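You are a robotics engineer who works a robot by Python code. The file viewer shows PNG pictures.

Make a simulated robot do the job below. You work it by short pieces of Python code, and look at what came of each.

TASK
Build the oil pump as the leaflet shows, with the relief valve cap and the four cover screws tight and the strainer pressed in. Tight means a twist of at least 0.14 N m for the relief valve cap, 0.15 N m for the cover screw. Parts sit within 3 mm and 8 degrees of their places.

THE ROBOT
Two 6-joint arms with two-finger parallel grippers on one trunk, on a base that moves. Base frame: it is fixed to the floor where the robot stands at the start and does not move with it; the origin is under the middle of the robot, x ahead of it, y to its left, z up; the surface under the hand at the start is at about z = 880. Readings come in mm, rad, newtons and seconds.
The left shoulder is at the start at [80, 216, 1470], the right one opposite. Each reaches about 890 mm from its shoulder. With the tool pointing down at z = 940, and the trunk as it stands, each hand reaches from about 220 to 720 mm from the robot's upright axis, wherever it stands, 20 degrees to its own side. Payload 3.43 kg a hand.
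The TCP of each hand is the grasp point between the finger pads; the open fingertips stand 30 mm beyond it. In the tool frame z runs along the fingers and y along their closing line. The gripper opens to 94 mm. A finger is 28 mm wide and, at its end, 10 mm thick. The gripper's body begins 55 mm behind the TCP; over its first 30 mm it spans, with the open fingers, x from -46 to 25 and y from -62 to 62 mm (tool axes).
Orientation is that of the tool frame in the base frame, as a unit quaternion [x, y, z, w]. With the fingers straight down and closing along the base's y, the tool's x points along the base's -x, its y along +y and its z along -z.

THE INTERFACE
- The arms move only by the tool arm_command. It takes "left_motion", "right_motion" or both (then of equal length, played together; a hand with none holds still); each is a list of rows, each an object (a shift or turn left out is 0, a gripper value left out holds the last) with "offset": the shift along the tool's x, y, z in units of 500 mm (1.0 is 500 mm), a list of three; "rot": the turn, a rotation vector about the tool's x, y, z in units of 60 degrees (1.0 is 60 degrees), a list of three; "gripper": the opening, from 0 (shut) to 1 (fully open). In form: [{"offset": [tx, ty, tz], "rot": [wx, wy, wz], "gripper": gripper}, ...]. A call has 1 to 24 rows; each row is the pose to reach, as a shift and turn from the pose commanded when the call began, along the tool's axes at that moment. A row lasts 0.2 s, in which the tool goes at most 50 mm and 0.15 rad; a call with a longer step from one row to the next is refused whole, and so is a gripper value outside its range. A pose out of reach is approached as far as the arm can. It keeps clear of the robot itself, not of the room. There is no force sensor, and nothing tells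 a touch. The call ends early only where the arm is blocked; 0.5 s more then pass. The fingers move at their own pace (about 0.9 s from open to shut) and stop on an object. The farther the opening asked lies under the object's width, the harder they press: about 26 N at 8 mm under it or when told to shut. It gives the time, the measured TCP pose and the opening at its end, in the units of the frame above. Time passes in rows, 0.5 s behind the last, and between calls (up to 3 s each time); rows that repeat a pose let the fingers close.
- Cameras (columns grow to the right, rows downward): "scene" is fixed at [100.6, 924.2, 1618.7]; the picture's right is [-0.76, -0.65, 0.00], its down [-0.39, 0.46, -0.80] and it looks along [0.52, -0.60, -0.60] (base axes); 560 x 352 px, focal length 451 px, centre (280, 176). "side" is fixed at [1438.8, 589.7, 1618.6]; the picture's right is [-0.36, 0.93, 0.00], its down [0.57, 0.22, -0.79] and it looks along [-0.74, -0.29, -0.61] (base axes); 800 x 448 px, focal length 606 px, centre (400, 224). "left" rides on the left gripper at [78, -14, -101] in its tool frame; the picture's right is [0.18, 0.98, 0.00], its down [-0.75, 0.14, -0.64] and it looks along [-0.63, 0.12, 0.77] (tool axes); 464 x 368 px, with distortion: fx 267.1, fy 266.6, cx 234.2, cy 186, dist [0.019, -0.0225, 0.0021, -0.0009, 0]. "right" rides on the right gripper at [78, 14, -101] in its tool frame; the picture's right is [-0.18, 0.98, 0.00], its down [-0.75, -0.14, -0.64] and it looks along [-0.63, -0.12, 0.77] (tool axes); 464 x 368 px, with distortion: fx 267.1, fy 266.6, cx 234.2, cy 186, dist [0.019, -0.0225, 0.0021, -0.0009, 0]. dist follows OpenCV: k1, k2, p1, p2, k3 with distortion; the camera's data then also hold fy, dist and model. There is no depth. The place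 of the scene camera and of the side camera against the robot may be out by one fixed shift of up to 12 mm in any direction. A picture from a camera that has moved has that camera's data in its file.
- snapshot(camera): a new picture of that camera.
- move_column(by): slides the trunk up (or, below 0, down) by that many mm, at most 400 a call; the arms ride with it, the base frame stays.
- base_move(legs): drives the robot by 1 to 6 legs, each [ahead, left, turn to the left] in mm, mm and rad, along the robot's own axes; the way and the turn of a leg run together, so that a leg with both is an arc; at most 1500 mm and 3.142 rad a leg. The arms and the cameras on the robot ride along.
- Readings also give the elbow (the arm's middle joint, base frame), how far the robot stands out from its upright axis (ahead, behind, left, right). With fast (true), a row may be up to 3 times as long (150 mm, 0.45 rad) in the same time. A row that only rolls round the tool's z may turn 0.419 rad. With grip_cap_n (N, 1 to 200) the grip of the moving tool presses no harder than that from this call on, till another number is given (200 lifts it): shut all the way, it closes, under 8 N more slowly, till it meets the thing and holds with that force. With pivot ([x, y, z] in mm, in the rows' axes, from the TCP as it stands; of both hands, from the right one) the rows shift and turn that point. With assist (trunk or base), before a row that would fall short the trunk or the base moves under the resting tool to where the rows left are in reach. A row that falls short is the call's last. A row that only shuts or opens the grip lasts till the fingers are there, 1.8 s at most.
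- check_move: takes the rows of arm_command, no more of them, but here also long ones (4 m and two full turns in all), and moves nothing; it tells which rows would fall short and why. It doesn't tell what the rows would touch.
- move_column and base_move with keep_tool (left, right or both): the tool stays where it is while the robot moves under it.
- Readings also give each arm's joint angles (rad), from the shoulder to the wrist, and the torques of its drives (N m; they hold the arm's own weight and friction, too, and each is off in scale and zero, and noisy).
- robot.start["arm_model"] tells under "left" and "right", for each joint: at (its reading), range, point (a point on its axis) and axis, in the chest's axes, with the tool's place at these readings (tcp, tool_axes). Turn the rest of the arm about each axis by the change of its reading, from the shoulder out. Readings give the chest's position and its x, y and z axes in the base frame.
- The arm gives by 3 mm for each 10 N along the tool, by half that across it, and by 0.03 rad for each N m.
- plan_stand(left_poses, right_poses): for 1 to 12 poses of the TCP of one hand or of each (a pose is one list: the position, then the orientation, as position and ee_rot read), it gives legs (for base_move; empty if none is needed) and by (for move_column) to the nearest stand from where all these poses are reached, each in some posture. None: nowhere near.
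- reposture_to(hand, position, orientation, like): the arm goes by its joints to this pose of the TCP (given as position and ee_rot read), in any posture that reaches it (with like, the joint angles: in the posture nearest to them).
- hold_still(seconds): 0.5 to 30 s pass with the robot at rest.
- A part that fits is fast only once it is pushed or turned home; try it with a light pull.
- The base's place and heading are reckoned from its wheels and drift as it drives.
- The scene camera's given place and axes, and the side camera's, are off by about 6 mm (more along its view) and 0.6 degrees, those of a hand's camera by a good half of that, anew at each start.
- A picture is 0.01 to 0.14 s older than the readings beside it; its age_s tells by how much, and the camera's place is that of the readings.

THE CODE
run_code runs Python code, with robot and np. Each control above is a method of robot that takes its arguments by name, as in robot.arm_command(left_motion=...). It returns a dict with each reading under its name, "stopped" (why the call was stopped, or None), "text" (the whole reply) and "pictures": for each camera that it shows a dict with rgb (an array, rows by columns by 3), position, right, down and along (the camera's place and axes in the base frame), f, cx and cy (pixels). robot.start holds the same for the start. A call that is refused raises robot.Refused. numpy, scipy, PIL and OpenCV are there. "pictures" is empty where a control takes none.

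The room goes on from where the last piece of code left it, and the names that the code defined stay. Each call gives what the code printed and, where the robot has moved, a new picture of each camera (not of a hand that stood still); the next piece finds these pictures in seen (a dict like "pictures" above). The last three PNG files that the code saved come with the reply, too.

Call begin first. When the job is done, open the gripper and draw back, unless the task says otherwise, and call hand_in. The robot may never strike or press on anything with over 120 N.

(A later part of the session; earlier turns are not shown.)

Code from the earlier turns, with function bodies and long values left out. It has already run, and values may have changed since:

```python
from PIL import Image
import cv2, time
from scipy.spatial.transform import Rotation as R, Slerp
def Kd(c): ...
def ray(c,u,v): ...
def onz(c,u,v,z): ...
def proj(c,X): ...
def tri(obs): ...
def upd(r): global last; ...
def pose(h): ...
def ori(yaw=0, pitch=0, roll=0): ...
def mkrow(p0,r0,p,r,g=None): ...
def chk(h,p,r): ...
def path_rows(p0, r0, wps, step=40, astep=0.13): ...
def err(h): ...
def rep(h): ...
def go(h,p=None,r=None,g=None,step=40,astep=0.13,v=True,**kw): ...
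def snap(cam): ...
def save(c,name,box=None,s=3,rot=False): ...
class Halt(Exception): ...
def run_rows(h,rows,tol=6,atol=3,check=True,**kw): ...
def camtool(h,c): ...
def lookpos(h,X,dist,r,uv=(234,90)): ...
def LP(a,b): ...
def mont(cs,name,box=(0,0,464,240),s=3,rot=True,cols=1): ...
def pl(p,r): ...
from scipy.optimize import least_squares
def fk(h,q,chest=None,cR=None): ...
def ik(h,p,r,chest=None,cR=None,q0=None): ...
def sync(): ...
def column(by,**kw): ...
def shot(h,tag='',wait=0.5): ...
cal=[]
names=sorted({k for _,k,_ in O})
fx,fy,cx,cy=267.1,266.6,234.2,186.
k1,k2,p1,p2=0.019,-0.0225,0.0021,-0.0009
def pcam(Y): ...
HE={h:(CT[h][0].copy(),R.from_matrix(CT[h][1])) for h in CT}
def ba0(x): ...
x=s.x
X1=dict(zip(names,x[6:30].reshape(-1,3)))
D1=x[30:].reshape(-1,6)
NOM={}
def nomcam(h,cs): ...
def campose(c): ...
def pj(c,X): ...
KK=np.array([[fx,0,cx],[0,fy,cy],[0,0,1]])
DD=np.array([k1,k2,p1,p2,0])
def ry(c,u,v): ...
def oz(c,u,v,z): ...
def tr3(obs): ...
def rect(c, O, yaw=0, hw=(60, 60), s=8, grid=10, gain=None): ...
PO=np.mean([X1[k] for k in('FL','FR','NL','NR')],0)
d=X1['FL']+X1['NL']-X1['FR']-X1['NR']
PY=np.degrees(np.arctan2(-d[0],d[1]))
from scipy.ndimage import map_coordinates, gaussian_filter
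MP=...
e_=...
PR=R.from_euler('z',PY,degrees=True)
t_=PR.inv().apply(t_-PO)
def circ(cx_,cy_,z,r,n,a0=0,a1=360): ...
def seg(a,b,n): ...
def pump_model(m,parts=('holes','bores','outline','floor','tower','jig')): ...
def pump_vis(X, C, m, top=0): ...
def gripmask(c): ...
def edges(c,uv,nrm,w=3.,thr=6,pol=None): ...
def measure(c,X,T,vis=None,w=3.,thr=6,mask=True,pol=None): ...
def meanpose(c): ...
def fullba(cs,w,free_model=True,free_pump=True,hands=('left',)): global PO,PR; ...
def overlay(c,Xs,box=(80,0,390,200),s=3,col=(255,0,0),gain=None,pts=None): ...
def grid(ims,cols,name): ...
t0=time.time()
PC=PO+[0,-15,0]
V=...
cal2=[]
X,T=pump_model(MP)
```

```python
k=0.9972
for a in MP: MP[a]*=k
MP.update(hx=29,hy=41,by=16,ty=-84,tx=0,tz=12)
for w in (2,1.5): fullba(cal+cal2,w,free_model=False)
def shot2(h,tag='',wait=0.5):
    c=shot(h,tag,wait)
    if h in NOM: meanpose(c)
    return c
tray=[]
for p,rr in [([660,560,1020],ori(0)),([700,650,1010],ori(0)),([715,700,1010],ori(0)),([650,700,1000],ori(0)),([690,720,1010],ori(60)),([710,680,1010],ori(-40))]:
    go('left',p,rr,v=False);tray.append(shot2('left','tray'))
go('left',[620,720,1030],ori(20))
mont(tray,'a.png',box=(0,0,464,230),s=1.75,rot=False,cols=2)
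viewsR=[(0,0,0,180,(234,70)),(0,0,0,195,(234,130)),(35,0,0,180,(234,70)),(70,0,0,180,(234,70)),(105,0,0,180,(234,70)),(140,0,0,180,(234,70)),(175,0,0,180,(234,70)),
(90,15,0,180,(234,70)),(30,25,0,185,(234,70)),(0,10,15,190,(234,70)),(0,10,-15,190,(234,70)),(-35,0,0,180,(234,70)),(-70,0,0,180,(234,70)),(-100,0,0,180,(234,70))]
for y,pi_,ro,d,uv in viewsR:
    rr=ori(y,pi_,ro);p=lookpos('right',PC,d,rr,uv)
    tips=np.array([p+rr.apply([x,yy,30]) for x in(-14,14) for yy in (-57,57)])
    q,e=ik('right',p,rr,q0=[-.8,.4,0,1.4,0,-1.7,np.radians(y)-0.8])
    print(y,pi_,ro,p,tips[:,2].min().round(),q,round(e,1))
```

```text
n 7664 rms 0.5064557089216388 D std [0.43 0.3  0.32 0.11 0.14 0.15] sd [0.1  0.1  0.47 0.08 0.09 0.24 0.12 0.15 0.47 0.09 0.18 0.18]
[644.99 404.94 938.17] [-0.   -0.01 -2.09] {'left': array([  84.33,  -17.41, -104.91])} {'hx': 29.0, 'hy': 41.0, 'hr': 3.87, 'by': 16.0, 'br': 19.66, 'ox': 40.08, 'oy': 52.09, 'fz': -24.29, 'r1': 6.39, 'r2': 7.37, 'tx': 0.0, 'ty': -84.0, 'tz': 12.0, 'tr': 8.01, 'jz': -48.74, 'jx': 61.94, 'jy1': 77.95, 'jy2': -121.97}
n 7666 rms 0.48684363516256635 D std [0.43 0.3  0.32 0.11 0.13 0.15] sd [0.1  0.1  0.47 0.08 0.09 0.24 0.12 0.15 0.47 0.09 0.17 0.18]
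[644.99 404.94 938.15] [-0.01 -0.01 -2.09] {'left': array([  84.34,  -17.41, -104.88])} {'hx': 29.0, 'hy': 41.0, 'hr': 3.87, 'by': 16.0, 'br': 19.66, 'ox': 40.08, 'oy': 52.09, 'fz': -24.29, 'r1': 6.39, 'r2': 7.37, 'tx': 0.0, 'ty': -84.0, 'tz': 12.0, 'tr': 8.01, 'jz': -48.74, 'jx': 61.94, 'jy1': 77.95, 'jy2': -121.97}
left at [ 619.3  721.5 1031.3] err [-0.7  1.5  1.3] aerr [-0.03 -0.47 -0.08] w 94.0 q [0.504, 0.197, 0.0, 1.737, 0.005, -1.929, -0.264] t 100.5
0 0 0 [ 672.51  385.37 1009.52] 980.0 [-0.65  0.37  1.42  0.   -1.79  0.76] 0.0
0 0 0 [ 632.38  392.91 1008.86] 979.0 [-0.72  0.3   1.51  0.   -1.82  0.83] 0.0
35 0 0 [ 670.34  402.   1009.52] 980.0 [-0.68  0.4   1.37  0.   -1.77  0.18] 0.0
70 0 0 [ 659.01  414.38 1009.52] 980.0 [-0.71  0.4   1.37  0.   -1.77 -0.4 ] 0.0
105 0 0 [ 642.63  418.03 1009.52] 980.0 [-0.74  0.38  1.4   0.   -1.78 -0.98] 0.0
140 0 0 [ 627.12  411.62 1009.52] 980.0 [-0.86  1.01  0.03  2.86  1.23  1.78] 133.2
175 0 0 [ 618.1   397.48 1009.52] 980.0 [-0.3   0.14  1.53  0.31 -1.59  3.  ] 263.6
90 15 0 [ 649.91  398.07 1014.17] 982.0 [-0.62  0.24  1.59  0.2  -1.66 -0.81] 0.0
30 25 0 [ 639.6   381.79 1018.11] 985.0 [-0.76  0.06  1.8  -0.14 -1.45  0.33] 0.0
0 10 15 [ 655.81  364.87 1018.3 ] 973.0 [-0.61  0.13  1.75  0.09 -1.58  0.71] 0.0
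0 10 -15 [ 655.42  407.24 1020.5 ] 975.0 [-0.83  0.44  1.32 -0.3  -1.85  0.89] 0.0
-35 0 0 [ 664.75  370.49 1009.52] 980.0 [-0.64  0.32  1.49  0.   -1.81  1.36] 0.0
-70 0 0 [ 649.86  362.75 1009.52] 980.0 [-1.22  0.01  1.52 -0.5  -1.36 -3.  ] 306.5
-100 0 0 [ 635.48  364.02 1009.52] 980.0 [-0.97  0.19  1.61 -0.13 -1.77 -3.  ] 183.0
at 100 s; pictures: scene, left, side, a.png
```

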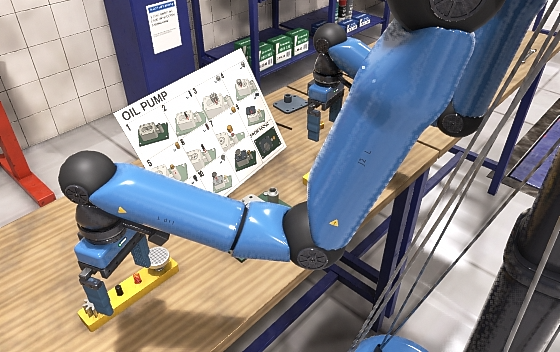

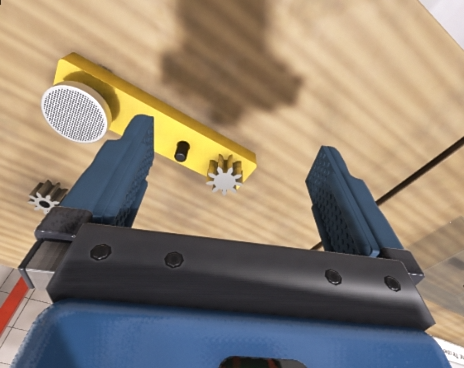

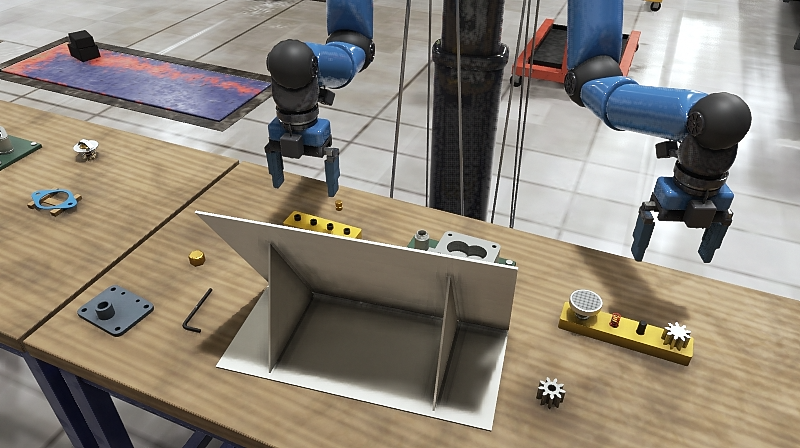

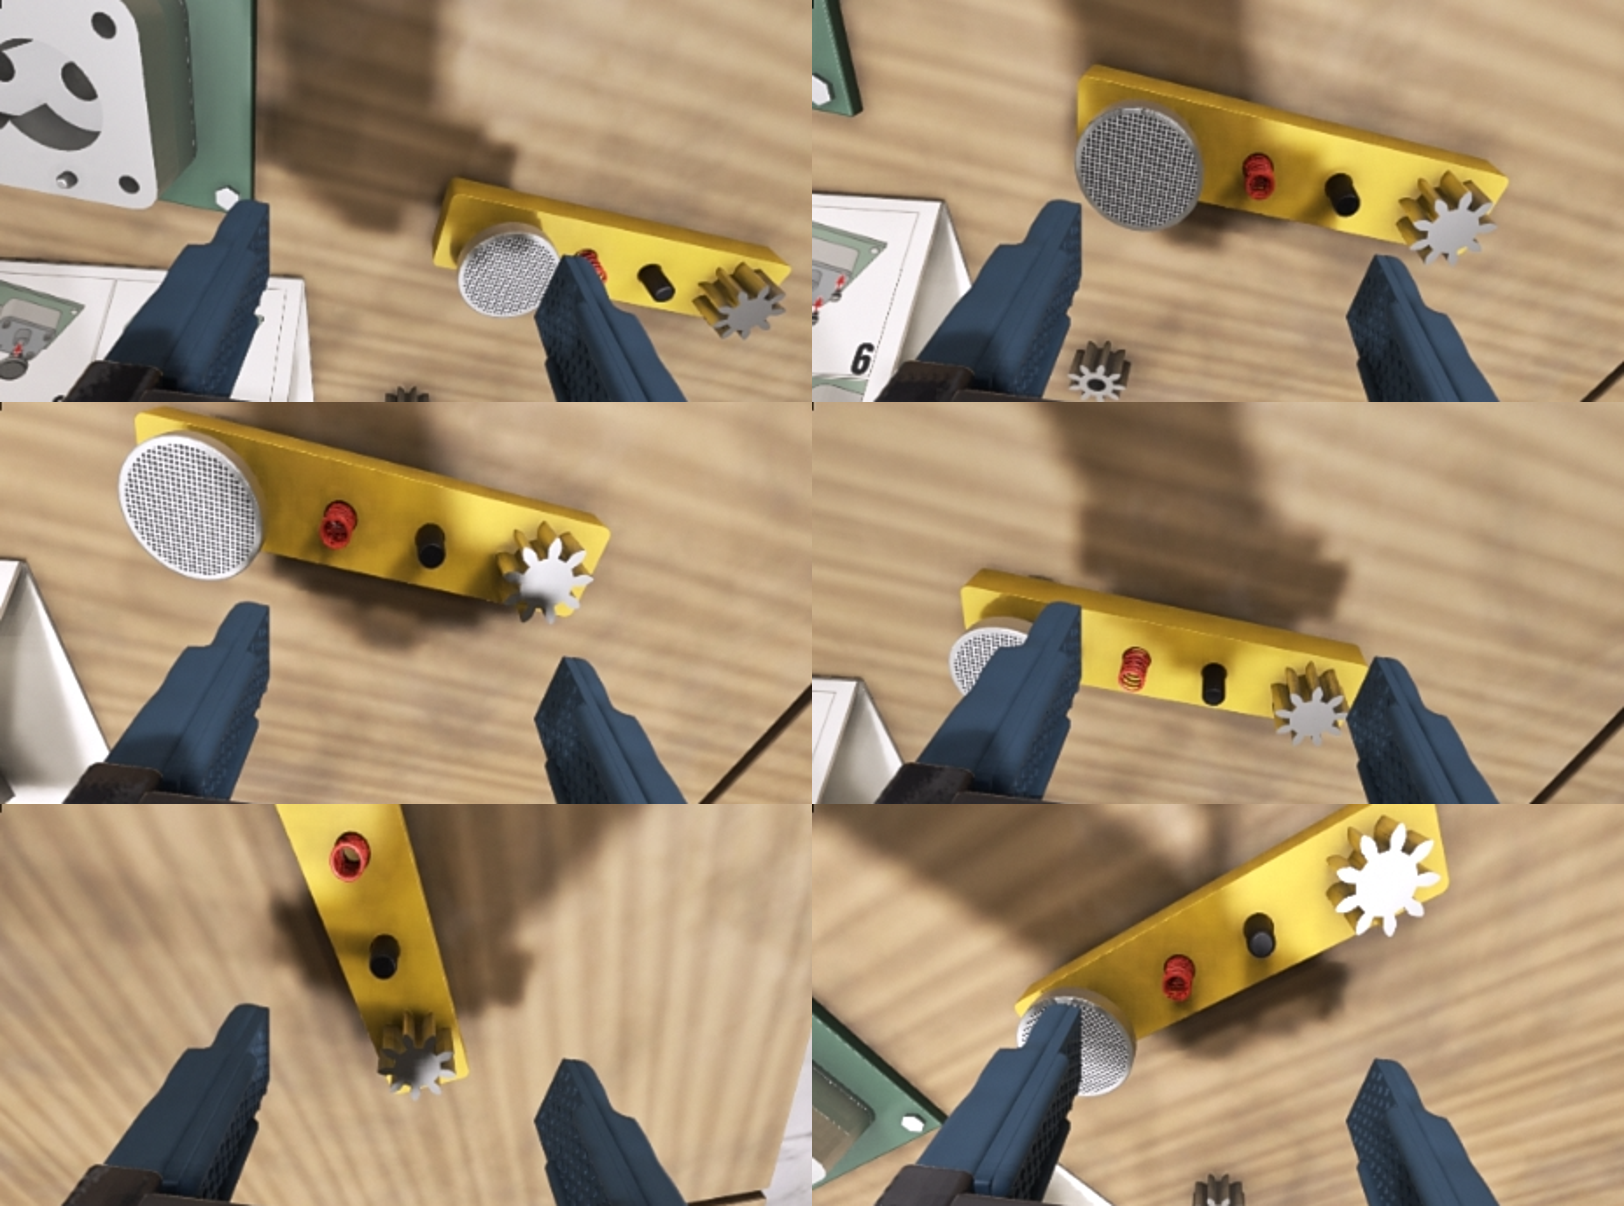

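```python
calR=[]
go('right',[650,300,1030],ori(0),v=False)
for y,pi_,ro,d,uv in viewsR:
    rr=ori(y,pi_,ro);p=lookpos('right',PC,d,rr,uv)
    go('right',p,rr,v=False); calR.append(shot2('right','cal'))
for p,rr in [([650,450,1005],ori(0,0)),([590,420,1000],ori(0,0)),([600,400,1090],ori(0,22)),([560,390,1000],ori(0,25)),([600,320,1000],ori(0,0)),([660,300,1005],ori(0,0))]:
    go('right',p,rr,v=False); calR.append(shot2('right','cal'))
NOM['right']=nomcam('right',calR);print(NOM['right'][0])
for c in calR: meanpose(c)
HE['right']=NOM['right']
X,T=pump_model(MP);grid([overlay(calR[i],PO+PR.apply(X),s=2.6) for i in (0,1,4,6,8,12)],2,'a.png')
```

```text
Traceback (most recent call last):
  File "code18", line 8, in <module>
    go('right',p,rr,v=False); calR.append(shot2('right','cal'))
    ~~^^^^^^^^^^^^^^^^^^^^^^
  File "code4", line 32, in go
    res=run_rows(h,path_rows(p0,r0,[(p,r,g)],step,astep),**kw)
  File "code5", line 10, in run_rows
    if 'every row is in reach' not in t: raise Halt('reach: '+t)
                                         ^^^^^^^^^^^^^^^^^^^^^^^
Halt: reach: right hand would fall short: row 2, 3 (row 2: the arm would meet the robot's body; short by 15.0 mm and 0.0 rad; no clear posture reaches the last pose from here; it does with the base 0.0 mm ahead and 100.0 to the left; it does with the tool turned by [0.0, 0.262, 0.0] rad about the base axes; with assist the robot looks for a place from which the rows are in reach)
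at 137 s; pictures: scene, right, side
```

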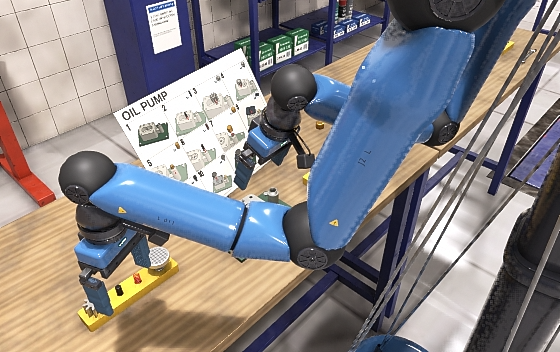

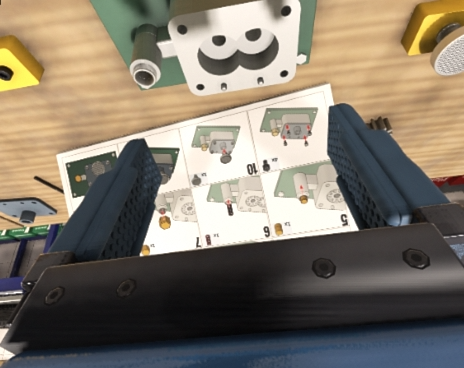

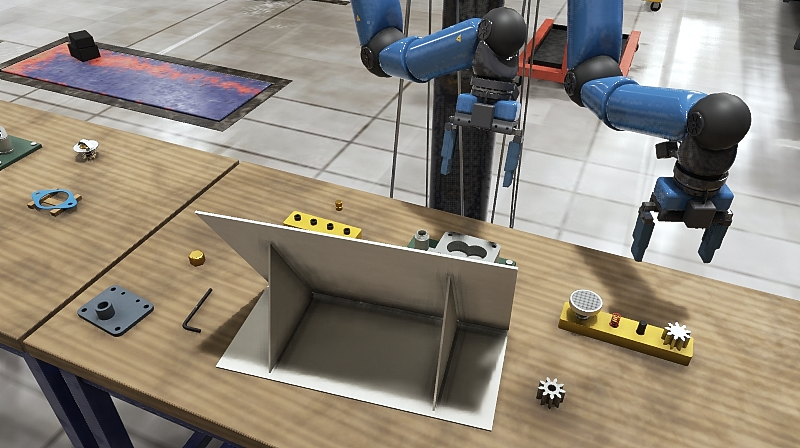

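```python
for p,rr in [([600,320,1005],ori(0,0)),([660,300,1005],ori(0,0))]:
    go('right',p,rr,v=False); calR.append(shot2('right','cal'))
NOM['right']=nomcam('right',calR);print(NOM['right'][0])
for c in calR: meanpose(c)
HE['right']=NOM['right']
X,T=pump_model(MP);grid([overlay(calR[i],PO+PR.apply(X),s=2.6) for i in (0,1,4,6,8,12)],2,'a.png')
```

```text
[  78.19   14.84 -100.48]
at 140 s; pictures: scene, right, side, a.png
```

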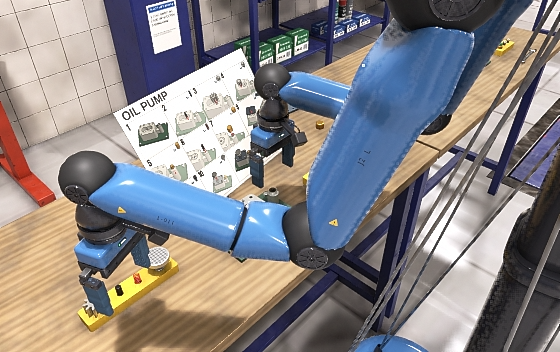

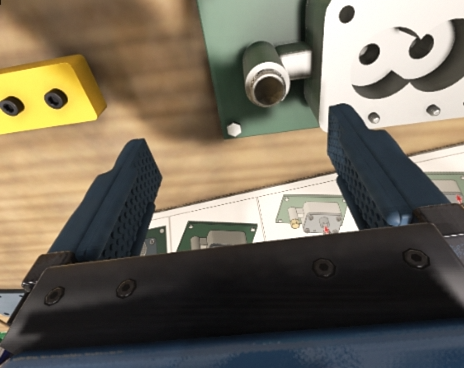

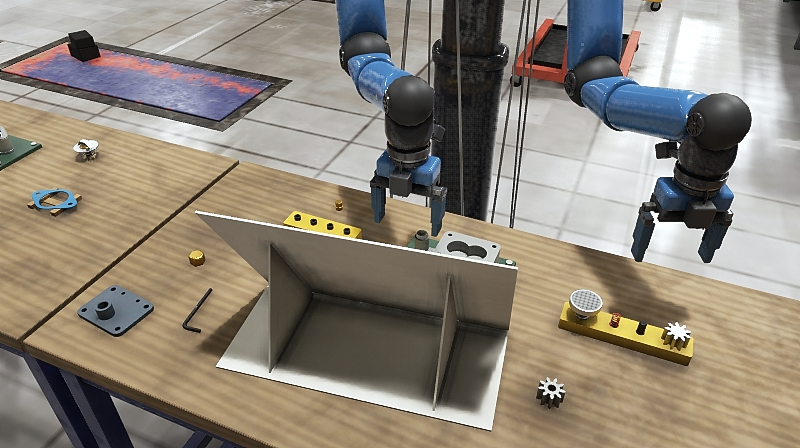

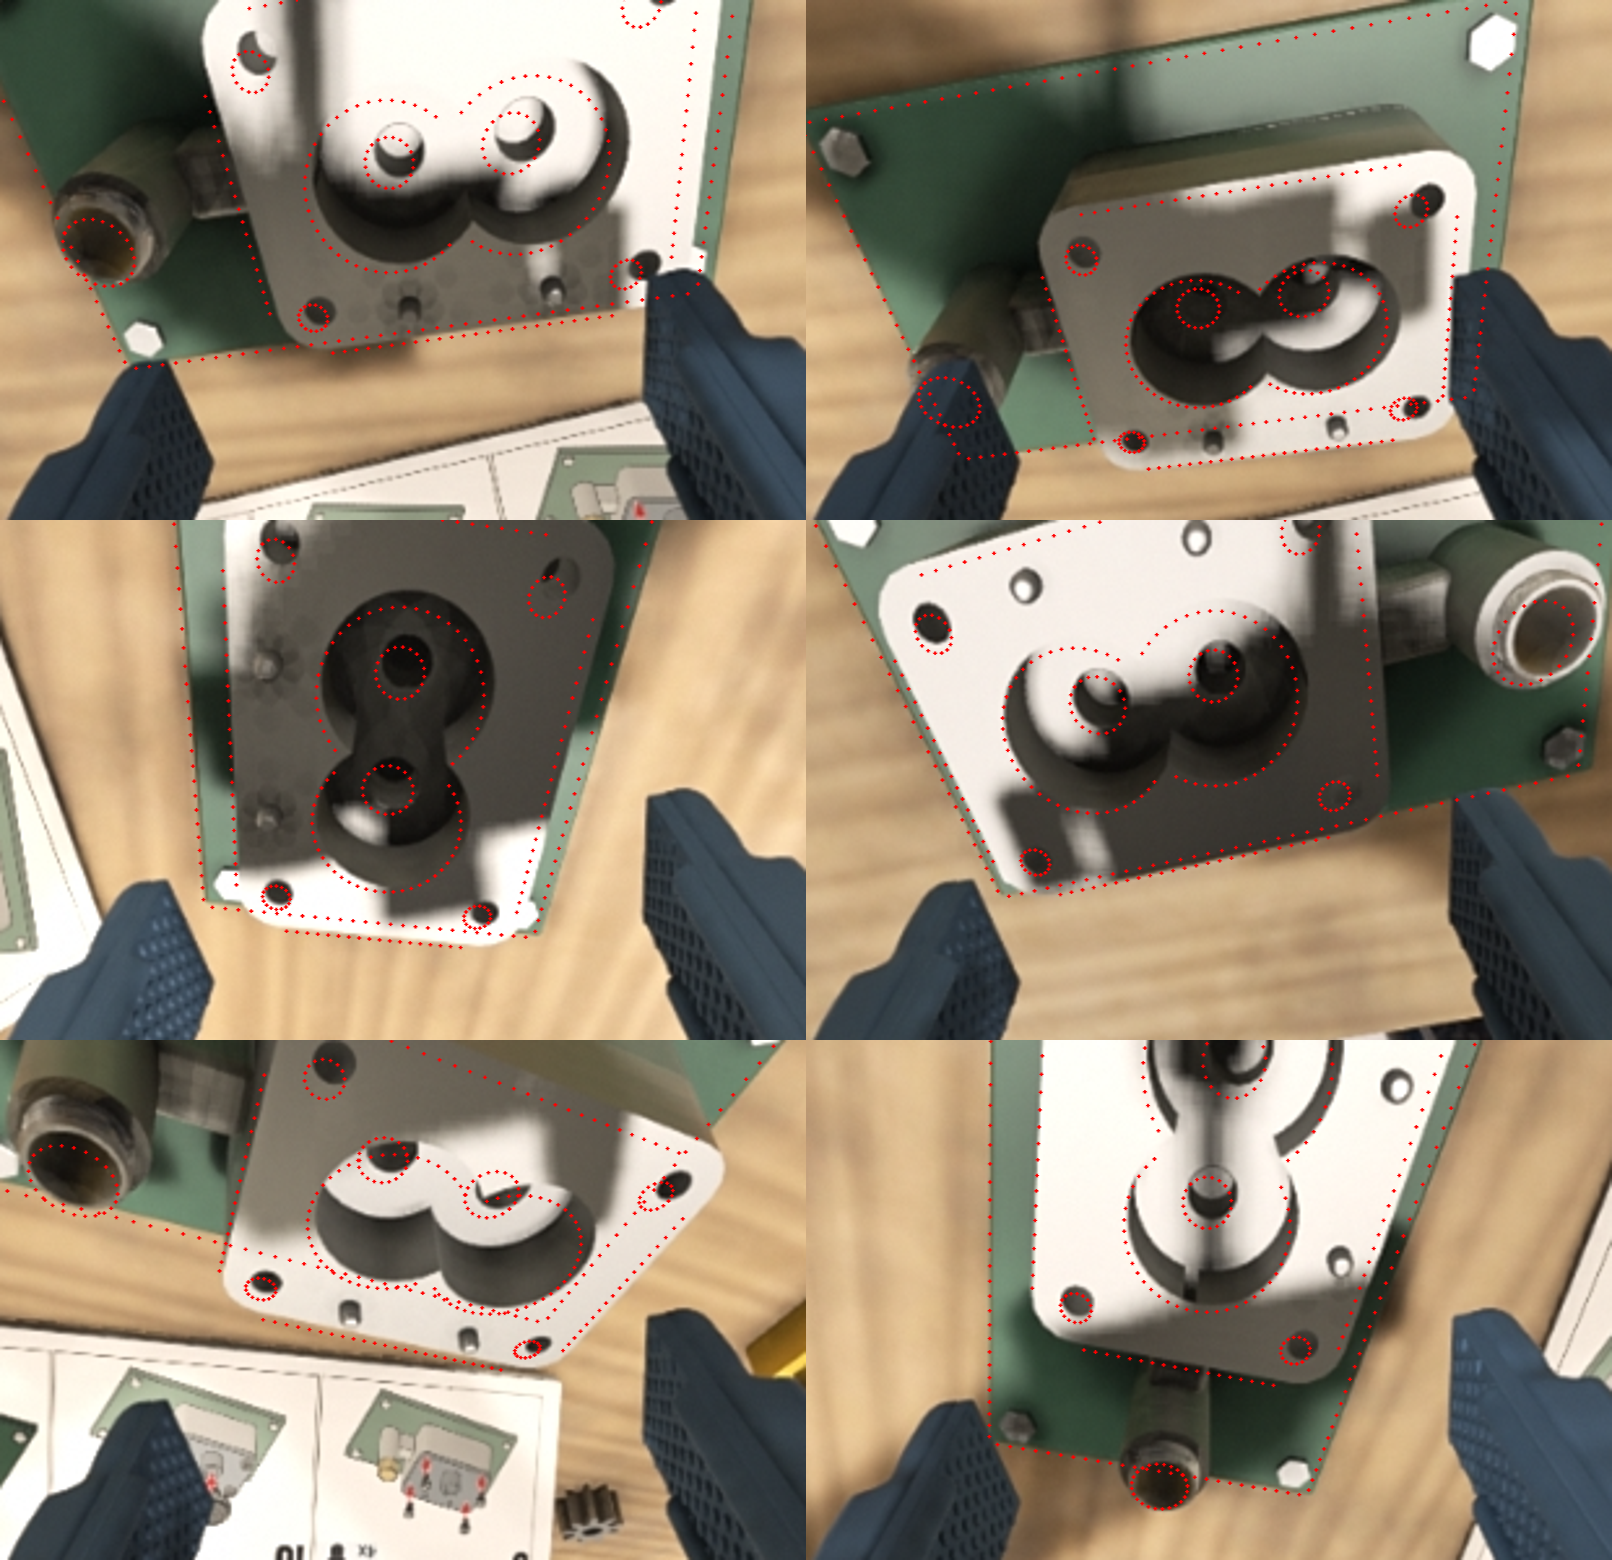

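```python
ob={0:dict(NR=(256,51),FR=(317,311),FL=(646,263)),1:dict(NR=(1084,252),FR=(1133,440),FL=(1416,407),NL=(1427,200)),4:dict(FR=(281,543),NR=(560,577),FL=(277,894),NL=(484,913)),6:dict(FL=(932,621),NL=(1036,861)),8:dict(NR=(335,1063),NL=(673,1185),FR=(266,1281),FL=(538,1345))}
HP={k:PO+PR.apply([sx*29,sy*41,0]) for k,(sx,sy) in dict(NR=(-1,-1),NL=(-1,1),FR=(1,-1),FL=(1,1)).items()}
def f(x):
    HE['right']=(NOM['right'][0]+x[:3],NOM['right'][1]*R.from_rotvec(x[3:]/200))
    return np.concatenate([pj(calR[i],HP[k])-np.array([(U%806+.5)/2.6+79.5,(V%520+.5)/2.6-.5]) for i,d in ob.items() for k,(U,V) in d.items()]+[x*0.1])
s=least_squares(f,np.zeros(6));print(s.x,np.abs(f(s.x)).max())
for w in (4,2,1.5): fullba(calR,w,free_model=False,hands=('right',))
for w in (1.5,): fullba(cal+cal2+calR,w,free_model=False,hands=('left','right'))
X,T=pump_model(MP);grid([overlay(calR[i],PO+PR.apply(X),s=1.7) for i in (0,1,4,6,8,12)],3,'a.png')
rv=[]
for p,rr in [([650,130,1000],ori(0)),([590,120,1000],ori(0)),([565,110,990],ori(-40)),([620,100,1000],ori(-90)),([700,-40,1010],ori(0)),([800,-40,1000],ori(0))]:
    go('right',p,rr,v=False); rv.append(shot2('right','parts'))
mont(rv,'b.png',box=(0,0,464,230),s=1.75,rot=False,cols=2)
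```

```text
[-3.41 -4.21  4.35  0.37  1.32  0.86] 1.8305095905129178
n 5002 rms 0.6561857325965017 D std [0.54 0.47 0.4  0.13 0.19 0.13] sd [0.12 0.12 0.6  0.1  0.1  0.35 0.13 0.17 0.6  0.1  0.25 0.27]
[644.82 405.05 938.52] [ 0.04  0.01 -2.13] {'right': array([ 75.19,  12.67, -96.82])} {'hx': 29.0, 'hy': 41.0, 'hr': 3.87, 'by': 16.0, 'br': 19.66, 'ox': 40.08, 'oy': 52.09, 'fz': -24.29, 'r1': 6.39, 'r2': 7.37, 'tx': 0.0, 'ty': -84.0, 'tz': 12.0, 'tr': 8.01, 'jz': -48.74, 'jx': 61.94, 'jy1': 77.95, 'jy2': -121.97}
n 4998 rms 0.5367082559930652 D std [0.55 0.48 0.41 0.13 0.19 0.13] sd [0.12 0.12 0.6  0.1  0.1  0.35 0.13 0.17 0.6  0.1  0.25 0.27]
[644.81 405.05 938.49] [ 0.05 -0.   -2.12] {'right': array([ 75.18,  12.65, -96.8 ])} {'hx': 29.0, 'hy': 41.0, 'hr': 3.87, 'by': 16.0, 'br': 19.66, 'ox': 40.08, 'oy': 52.09, 'fz': -24.29, 'r1': 6.39, 'r2': 7.37, 'tx': 0.0, 'ty': -84.0, 'tz': 12.0, 'tr': 8.01, 'jz': -48.74, 'jx': 61.94, 'jy1': 77.95, 'jy2': -121.97}
n 4995 rms 0.5202779250617501 D std [0.55 0.48 0.4  0.12 0.2  0.14] sd [0.12 0.12 0.6  0.1  0.1  0.35 0.13 0.17 0.6  0.1  0.25 0.27]
[644.81 405.05 938.5 ] [ 0.05 -0.   -2.11] {'right': array([ 75.16,  12.64, -96.82])} {'hx': 29.0, 'hy': 41.0, 'hr': 3.87, 'by': 16.0, 'br': 19.66, 'ox': 40.08, 'oy': 52.09, 'fz': -24.29, 'r1': 6.39, 'r2': 7.37, 'tx': 0.0, 'ty': -84.0, 'tz': 12.0, 'tr': 8.01, 'jz': -48.74, 'jx': 61.94, 'jy1': 77.95, 'jy2': -121.97}
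n 12641 rms 0.5000986992472455 D std [0.49 0.38 0.35 0.12 0.18 0.15] sd [0.08 0.08 0.37 0.06 0.06 0.2  0.11 0.13 0.37 0.08 0.15 0.15 0.12 0.13 0.38 0.09 0.15 0.16]
[644.91 404.99 938.33] [ 0.01 -0.01 -2.1 ] {'left': array([  84.38,  -17.39, -105.05]), 'right': array([ 75.13,  12.63, -96.66])} {'hx': 29.0, 'hy': 41.0, 'hr': 3.87, 'by': 16.0, 'br': 19.66, 'ox': 40.08, 'oy': 52.09, 'fz': -24.29, 'r1': 6.39, 'r2': 7.37, 'tx': 0.0, 'ty': -84.0, 'tz': 12.0, 'tr': 8.01, 'jz': -48.74, 'jx': 61.94, 'jy1': 77.95, 'jy2': -121.97}
at 154 s; pictures: scene, right, side, a.png, b.png
```

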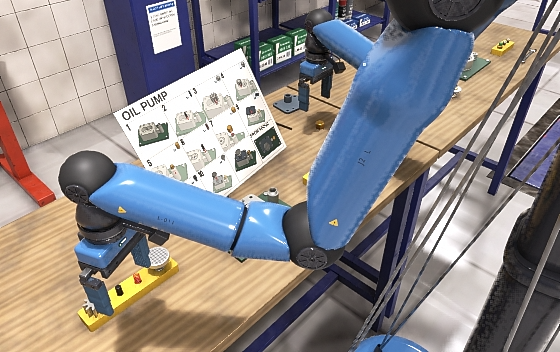

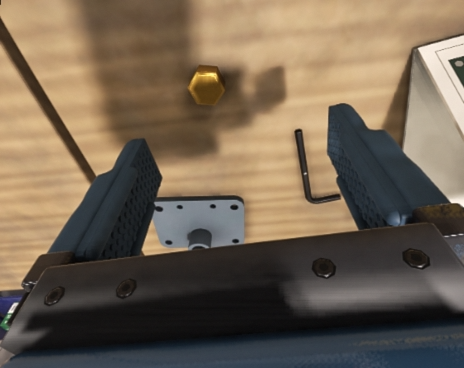

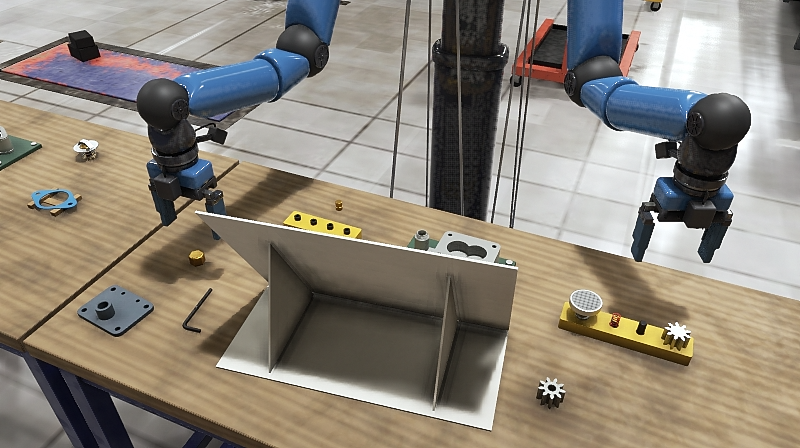

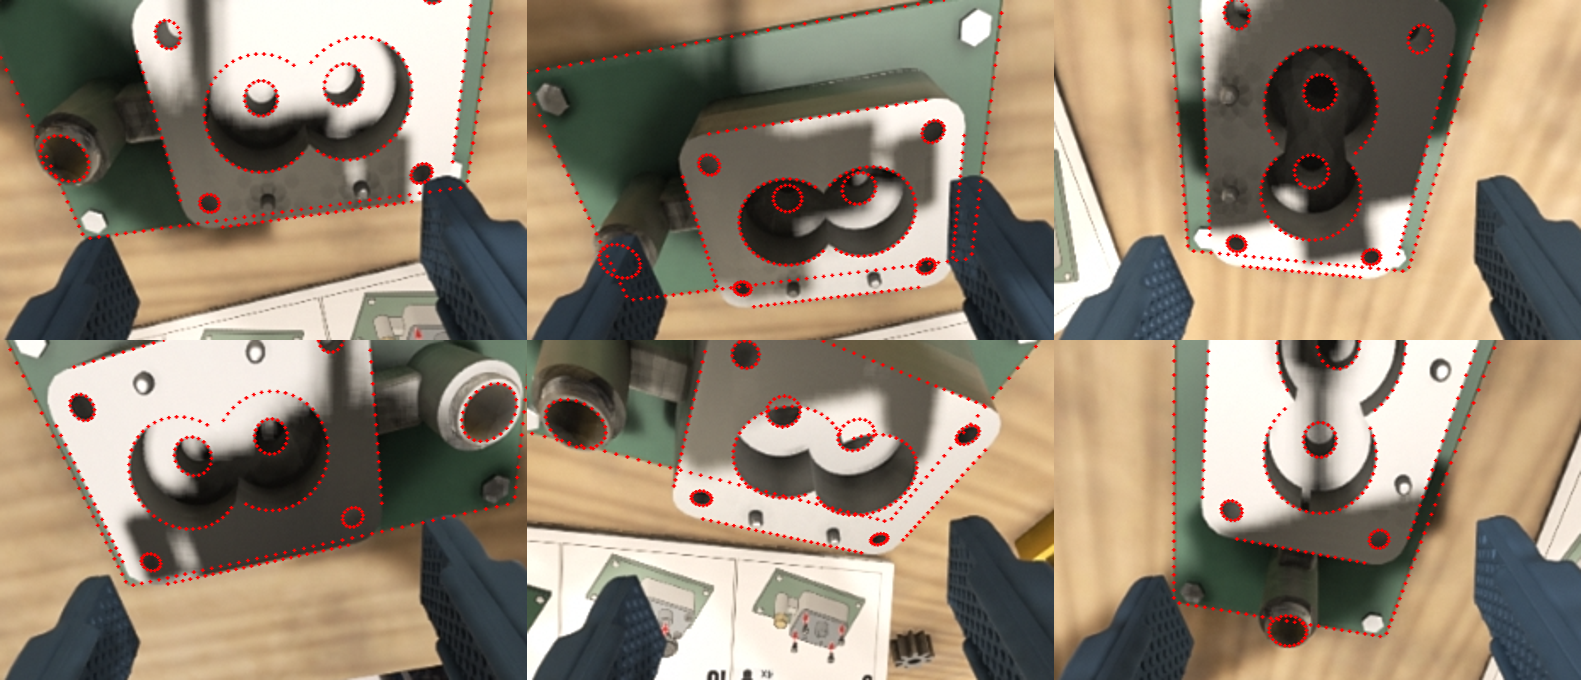

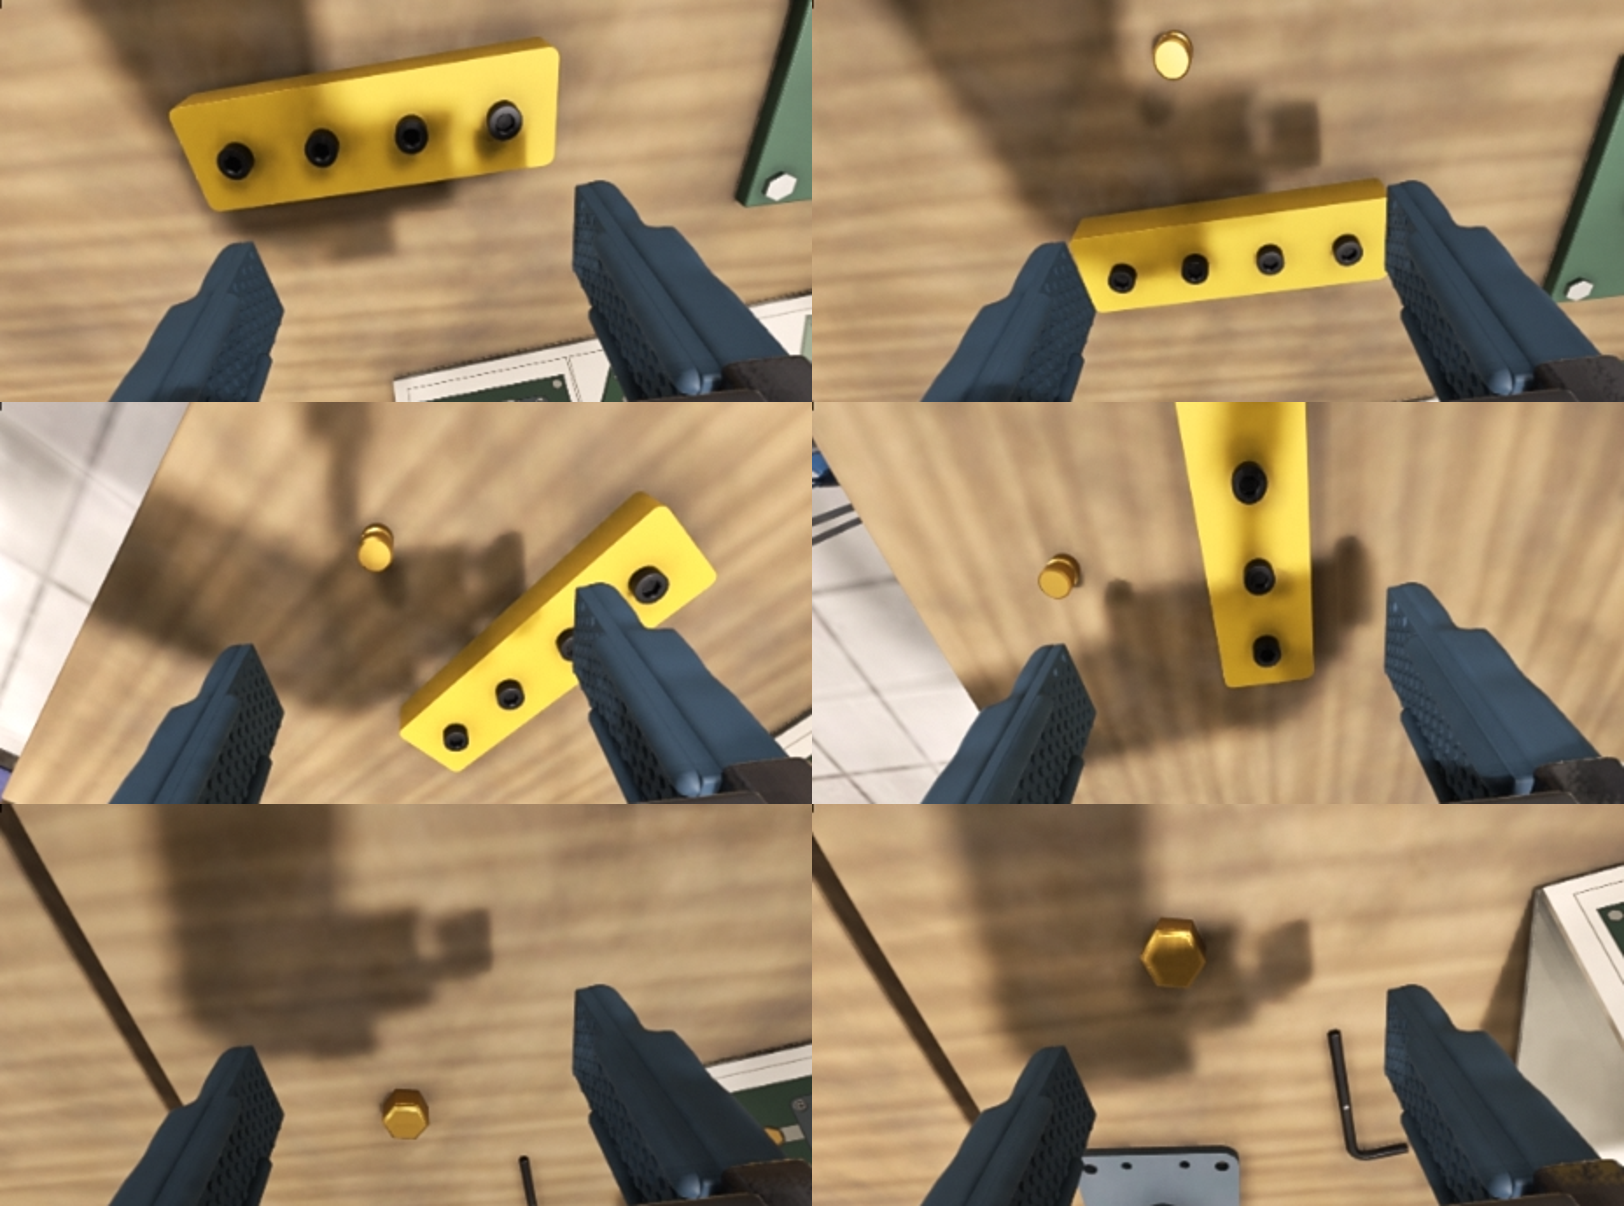

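```python
def gfit(cs,model,x0,ws=(4,2,1.5),prior=None,thr=6,mask=True,pol=None,sig=0.4):
    # model(x,c)->(X,T) world points ; robust edge fit
    x=np.array(x0,float)
    for w in ws:
        Ms=[]
        for c in cs:
            X,T=model(x,c);Ms.append(measure(c,X,T,None,w,thr,mask,pol))
        def f(x):
            r=[((pj(c,model(x,c)[0][i])-uv)*n).sum(1)/sig for c,(i,uv,n) in zip(cs,Ms) if len(i)]
            if prior is not None: r.append((x-np.array(x0))/np.array(prior))
            return np.concatenate(r)
        s=least_squares(f,x,loss='cauchy');x=s.x
    return x,len(s.fun),float(np.median(np.abs(s.fun))*sig)
def cat(L): return np.vstack([l[0] for l in L]),np.vstack([l[1] for l in L])
def cyl(x,c,bot=True,top=True):
    X,Y,r,z1,z0=x[:5];C=campose(c)[0];a=np.degrees(np.arctan2(Y-C[1],X-C[0]));d=np.hypot(Y-C[1],X-C[0]);da=np.degrees(np.arccos(-min(r/d,1)))
    L=[]
    if top: L.append(circ(X,Y,z1,r,14,a-da,a+da))
    if bot: L.append(circ(X,Y,z0,r,12,a+da,a+360-da))
    e1=np.radians(a-da);e2=np.radians(a+da)
    L.append(seg([X+r*np.cos(e1),Y+r*np.sin(e1),z0+1],[X+r*np.cos(e1),Y+r*np.sin(e1),z1-1],8))
    L.append(seg([X+r*np.cos(e2),Y+r*np.sin(e2),z1-1],[X+r*np.cos(e2),Y+r*np.sin(e2),z0+1],8))
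    return cat(L)
def mp_(U,V,s=1.75,W=812,H=402): return (U%W+.5)/s-.5,(V%H+.5)/s-.5
def around(c,X,model=None,hw=32,s=6,gain=None):
    u,v=pj(c,X);u=int(round(u));v=int(round(v));return overlay(c,model,(u-hw,v-hw,u+hw,v+hw),s,gain=gain)
pin0=tr3([(tray[0],*mp_(663,292)),(tray[1],*mp_(1347,204)),(tray[2],*mp_(431,555)),(tray[3],*mp_(1214,695)),(tray[4],*mp_(383,967)),(tray[5],*mp_(1262,945))]);print(pin0)
pin,n,e=gfit(tray,cyl,[*pin0[0][:2],6,pin0[0][2],pin0[0][2]-20]);print(pin,n,e)
grid([around(c,[*pin[:2],pin[3]-8],cyl(pin,c)[0],gain=.6) for c in tray],3,'a.png')
sp0=tr3([(tray[1],*mp_(1259,184)),(tray[2],*mp_(336,534)),(tray[3],*mp_(1132,680)),(tray[4],*mp_(348,864)),(tray[5],*mp_(1177,987))]);print(sp0)
spr,n,e=gfit(tray[1:],cyl,[*sp0[0][:2],6,sp0[0][2],pin[4]]);print(spr,n,e)
grid([around(c,[*spr[:2],spr[3]-8],cyl(spr,c)[0]) for c in tray[1:]],3,'b.png')
```

```text
(array([696.72, 706.11, 919.49]), [array([-0.7,  1.1]), array([ 0.7, -0.3]), array([ 0.3, -0.4]), array([-0.2, -0.3]), array([ 0.3, -0.6]), array([ 0.3, -0.1])])
[696.39 705.56   6.13 920.21 900.25] 252 0.46701750175125006
(array([695.39, 665.76, 919.26]), [array([1.3, 0.4]), array([-0.3, -0.9]), array([-0.4, -0.3]), array([-0.6, -0.9]), array([0.6, 0.5])])
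[695.92 665.36   6.58 916.59 896.13] 209 0.506715962228288
at 154 s; pictures: a.png, b.png
```

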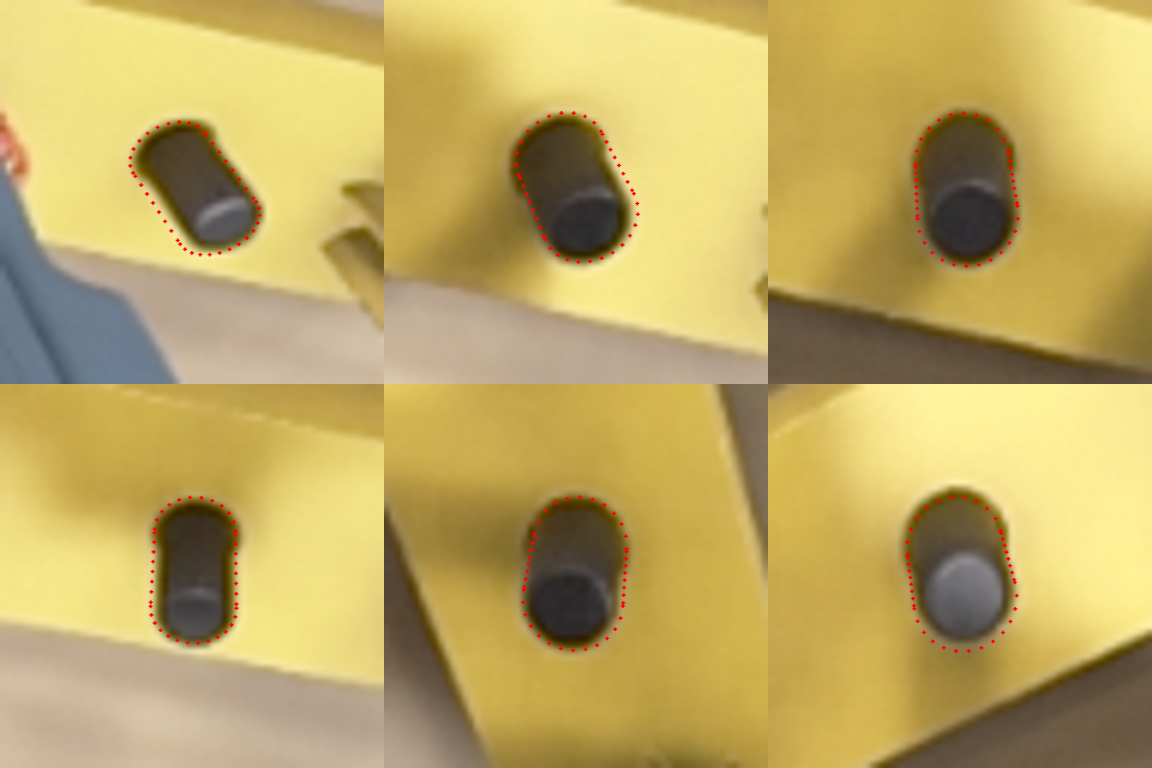

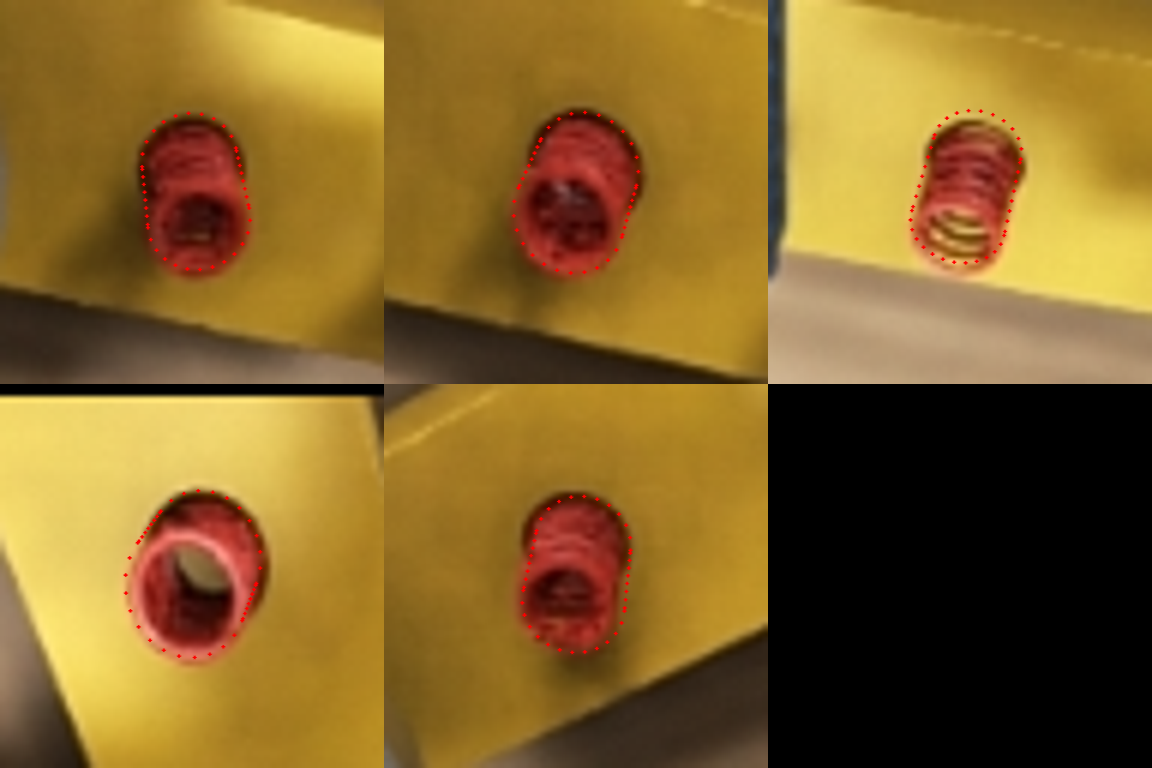

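```python
def tw(c,P_):
    p,r=(c['fp'],c['fr']) if 'fp' in c else (c['mp'],c['mr'])
    return p+r.apply(P_)
def fingerpts(w):
    L=[]
    for s_ in(1,-1):
        y=s_*w/2
        L+=[seg([-14,y,30],[14,y,30],15),seg([14,y,30],[14,y,-30],31),seg([-14,y,30],[-14,y,-30],31),seg([14,y,30],[14,y+s_*10,30],6)]
    return cat(L)[0]
c=tray[4];c2=rv[4]
grid([overlay(c,tw(c,fingerpts(94)),(40,90,420,270),4.2,gain=.5),overlay(c2,tw(c2,fingerpts(94)),(40,90,420,270),4.2,gain=.5)],1,'a.png')
```

```text
at 154 s; pictures: a.png
```

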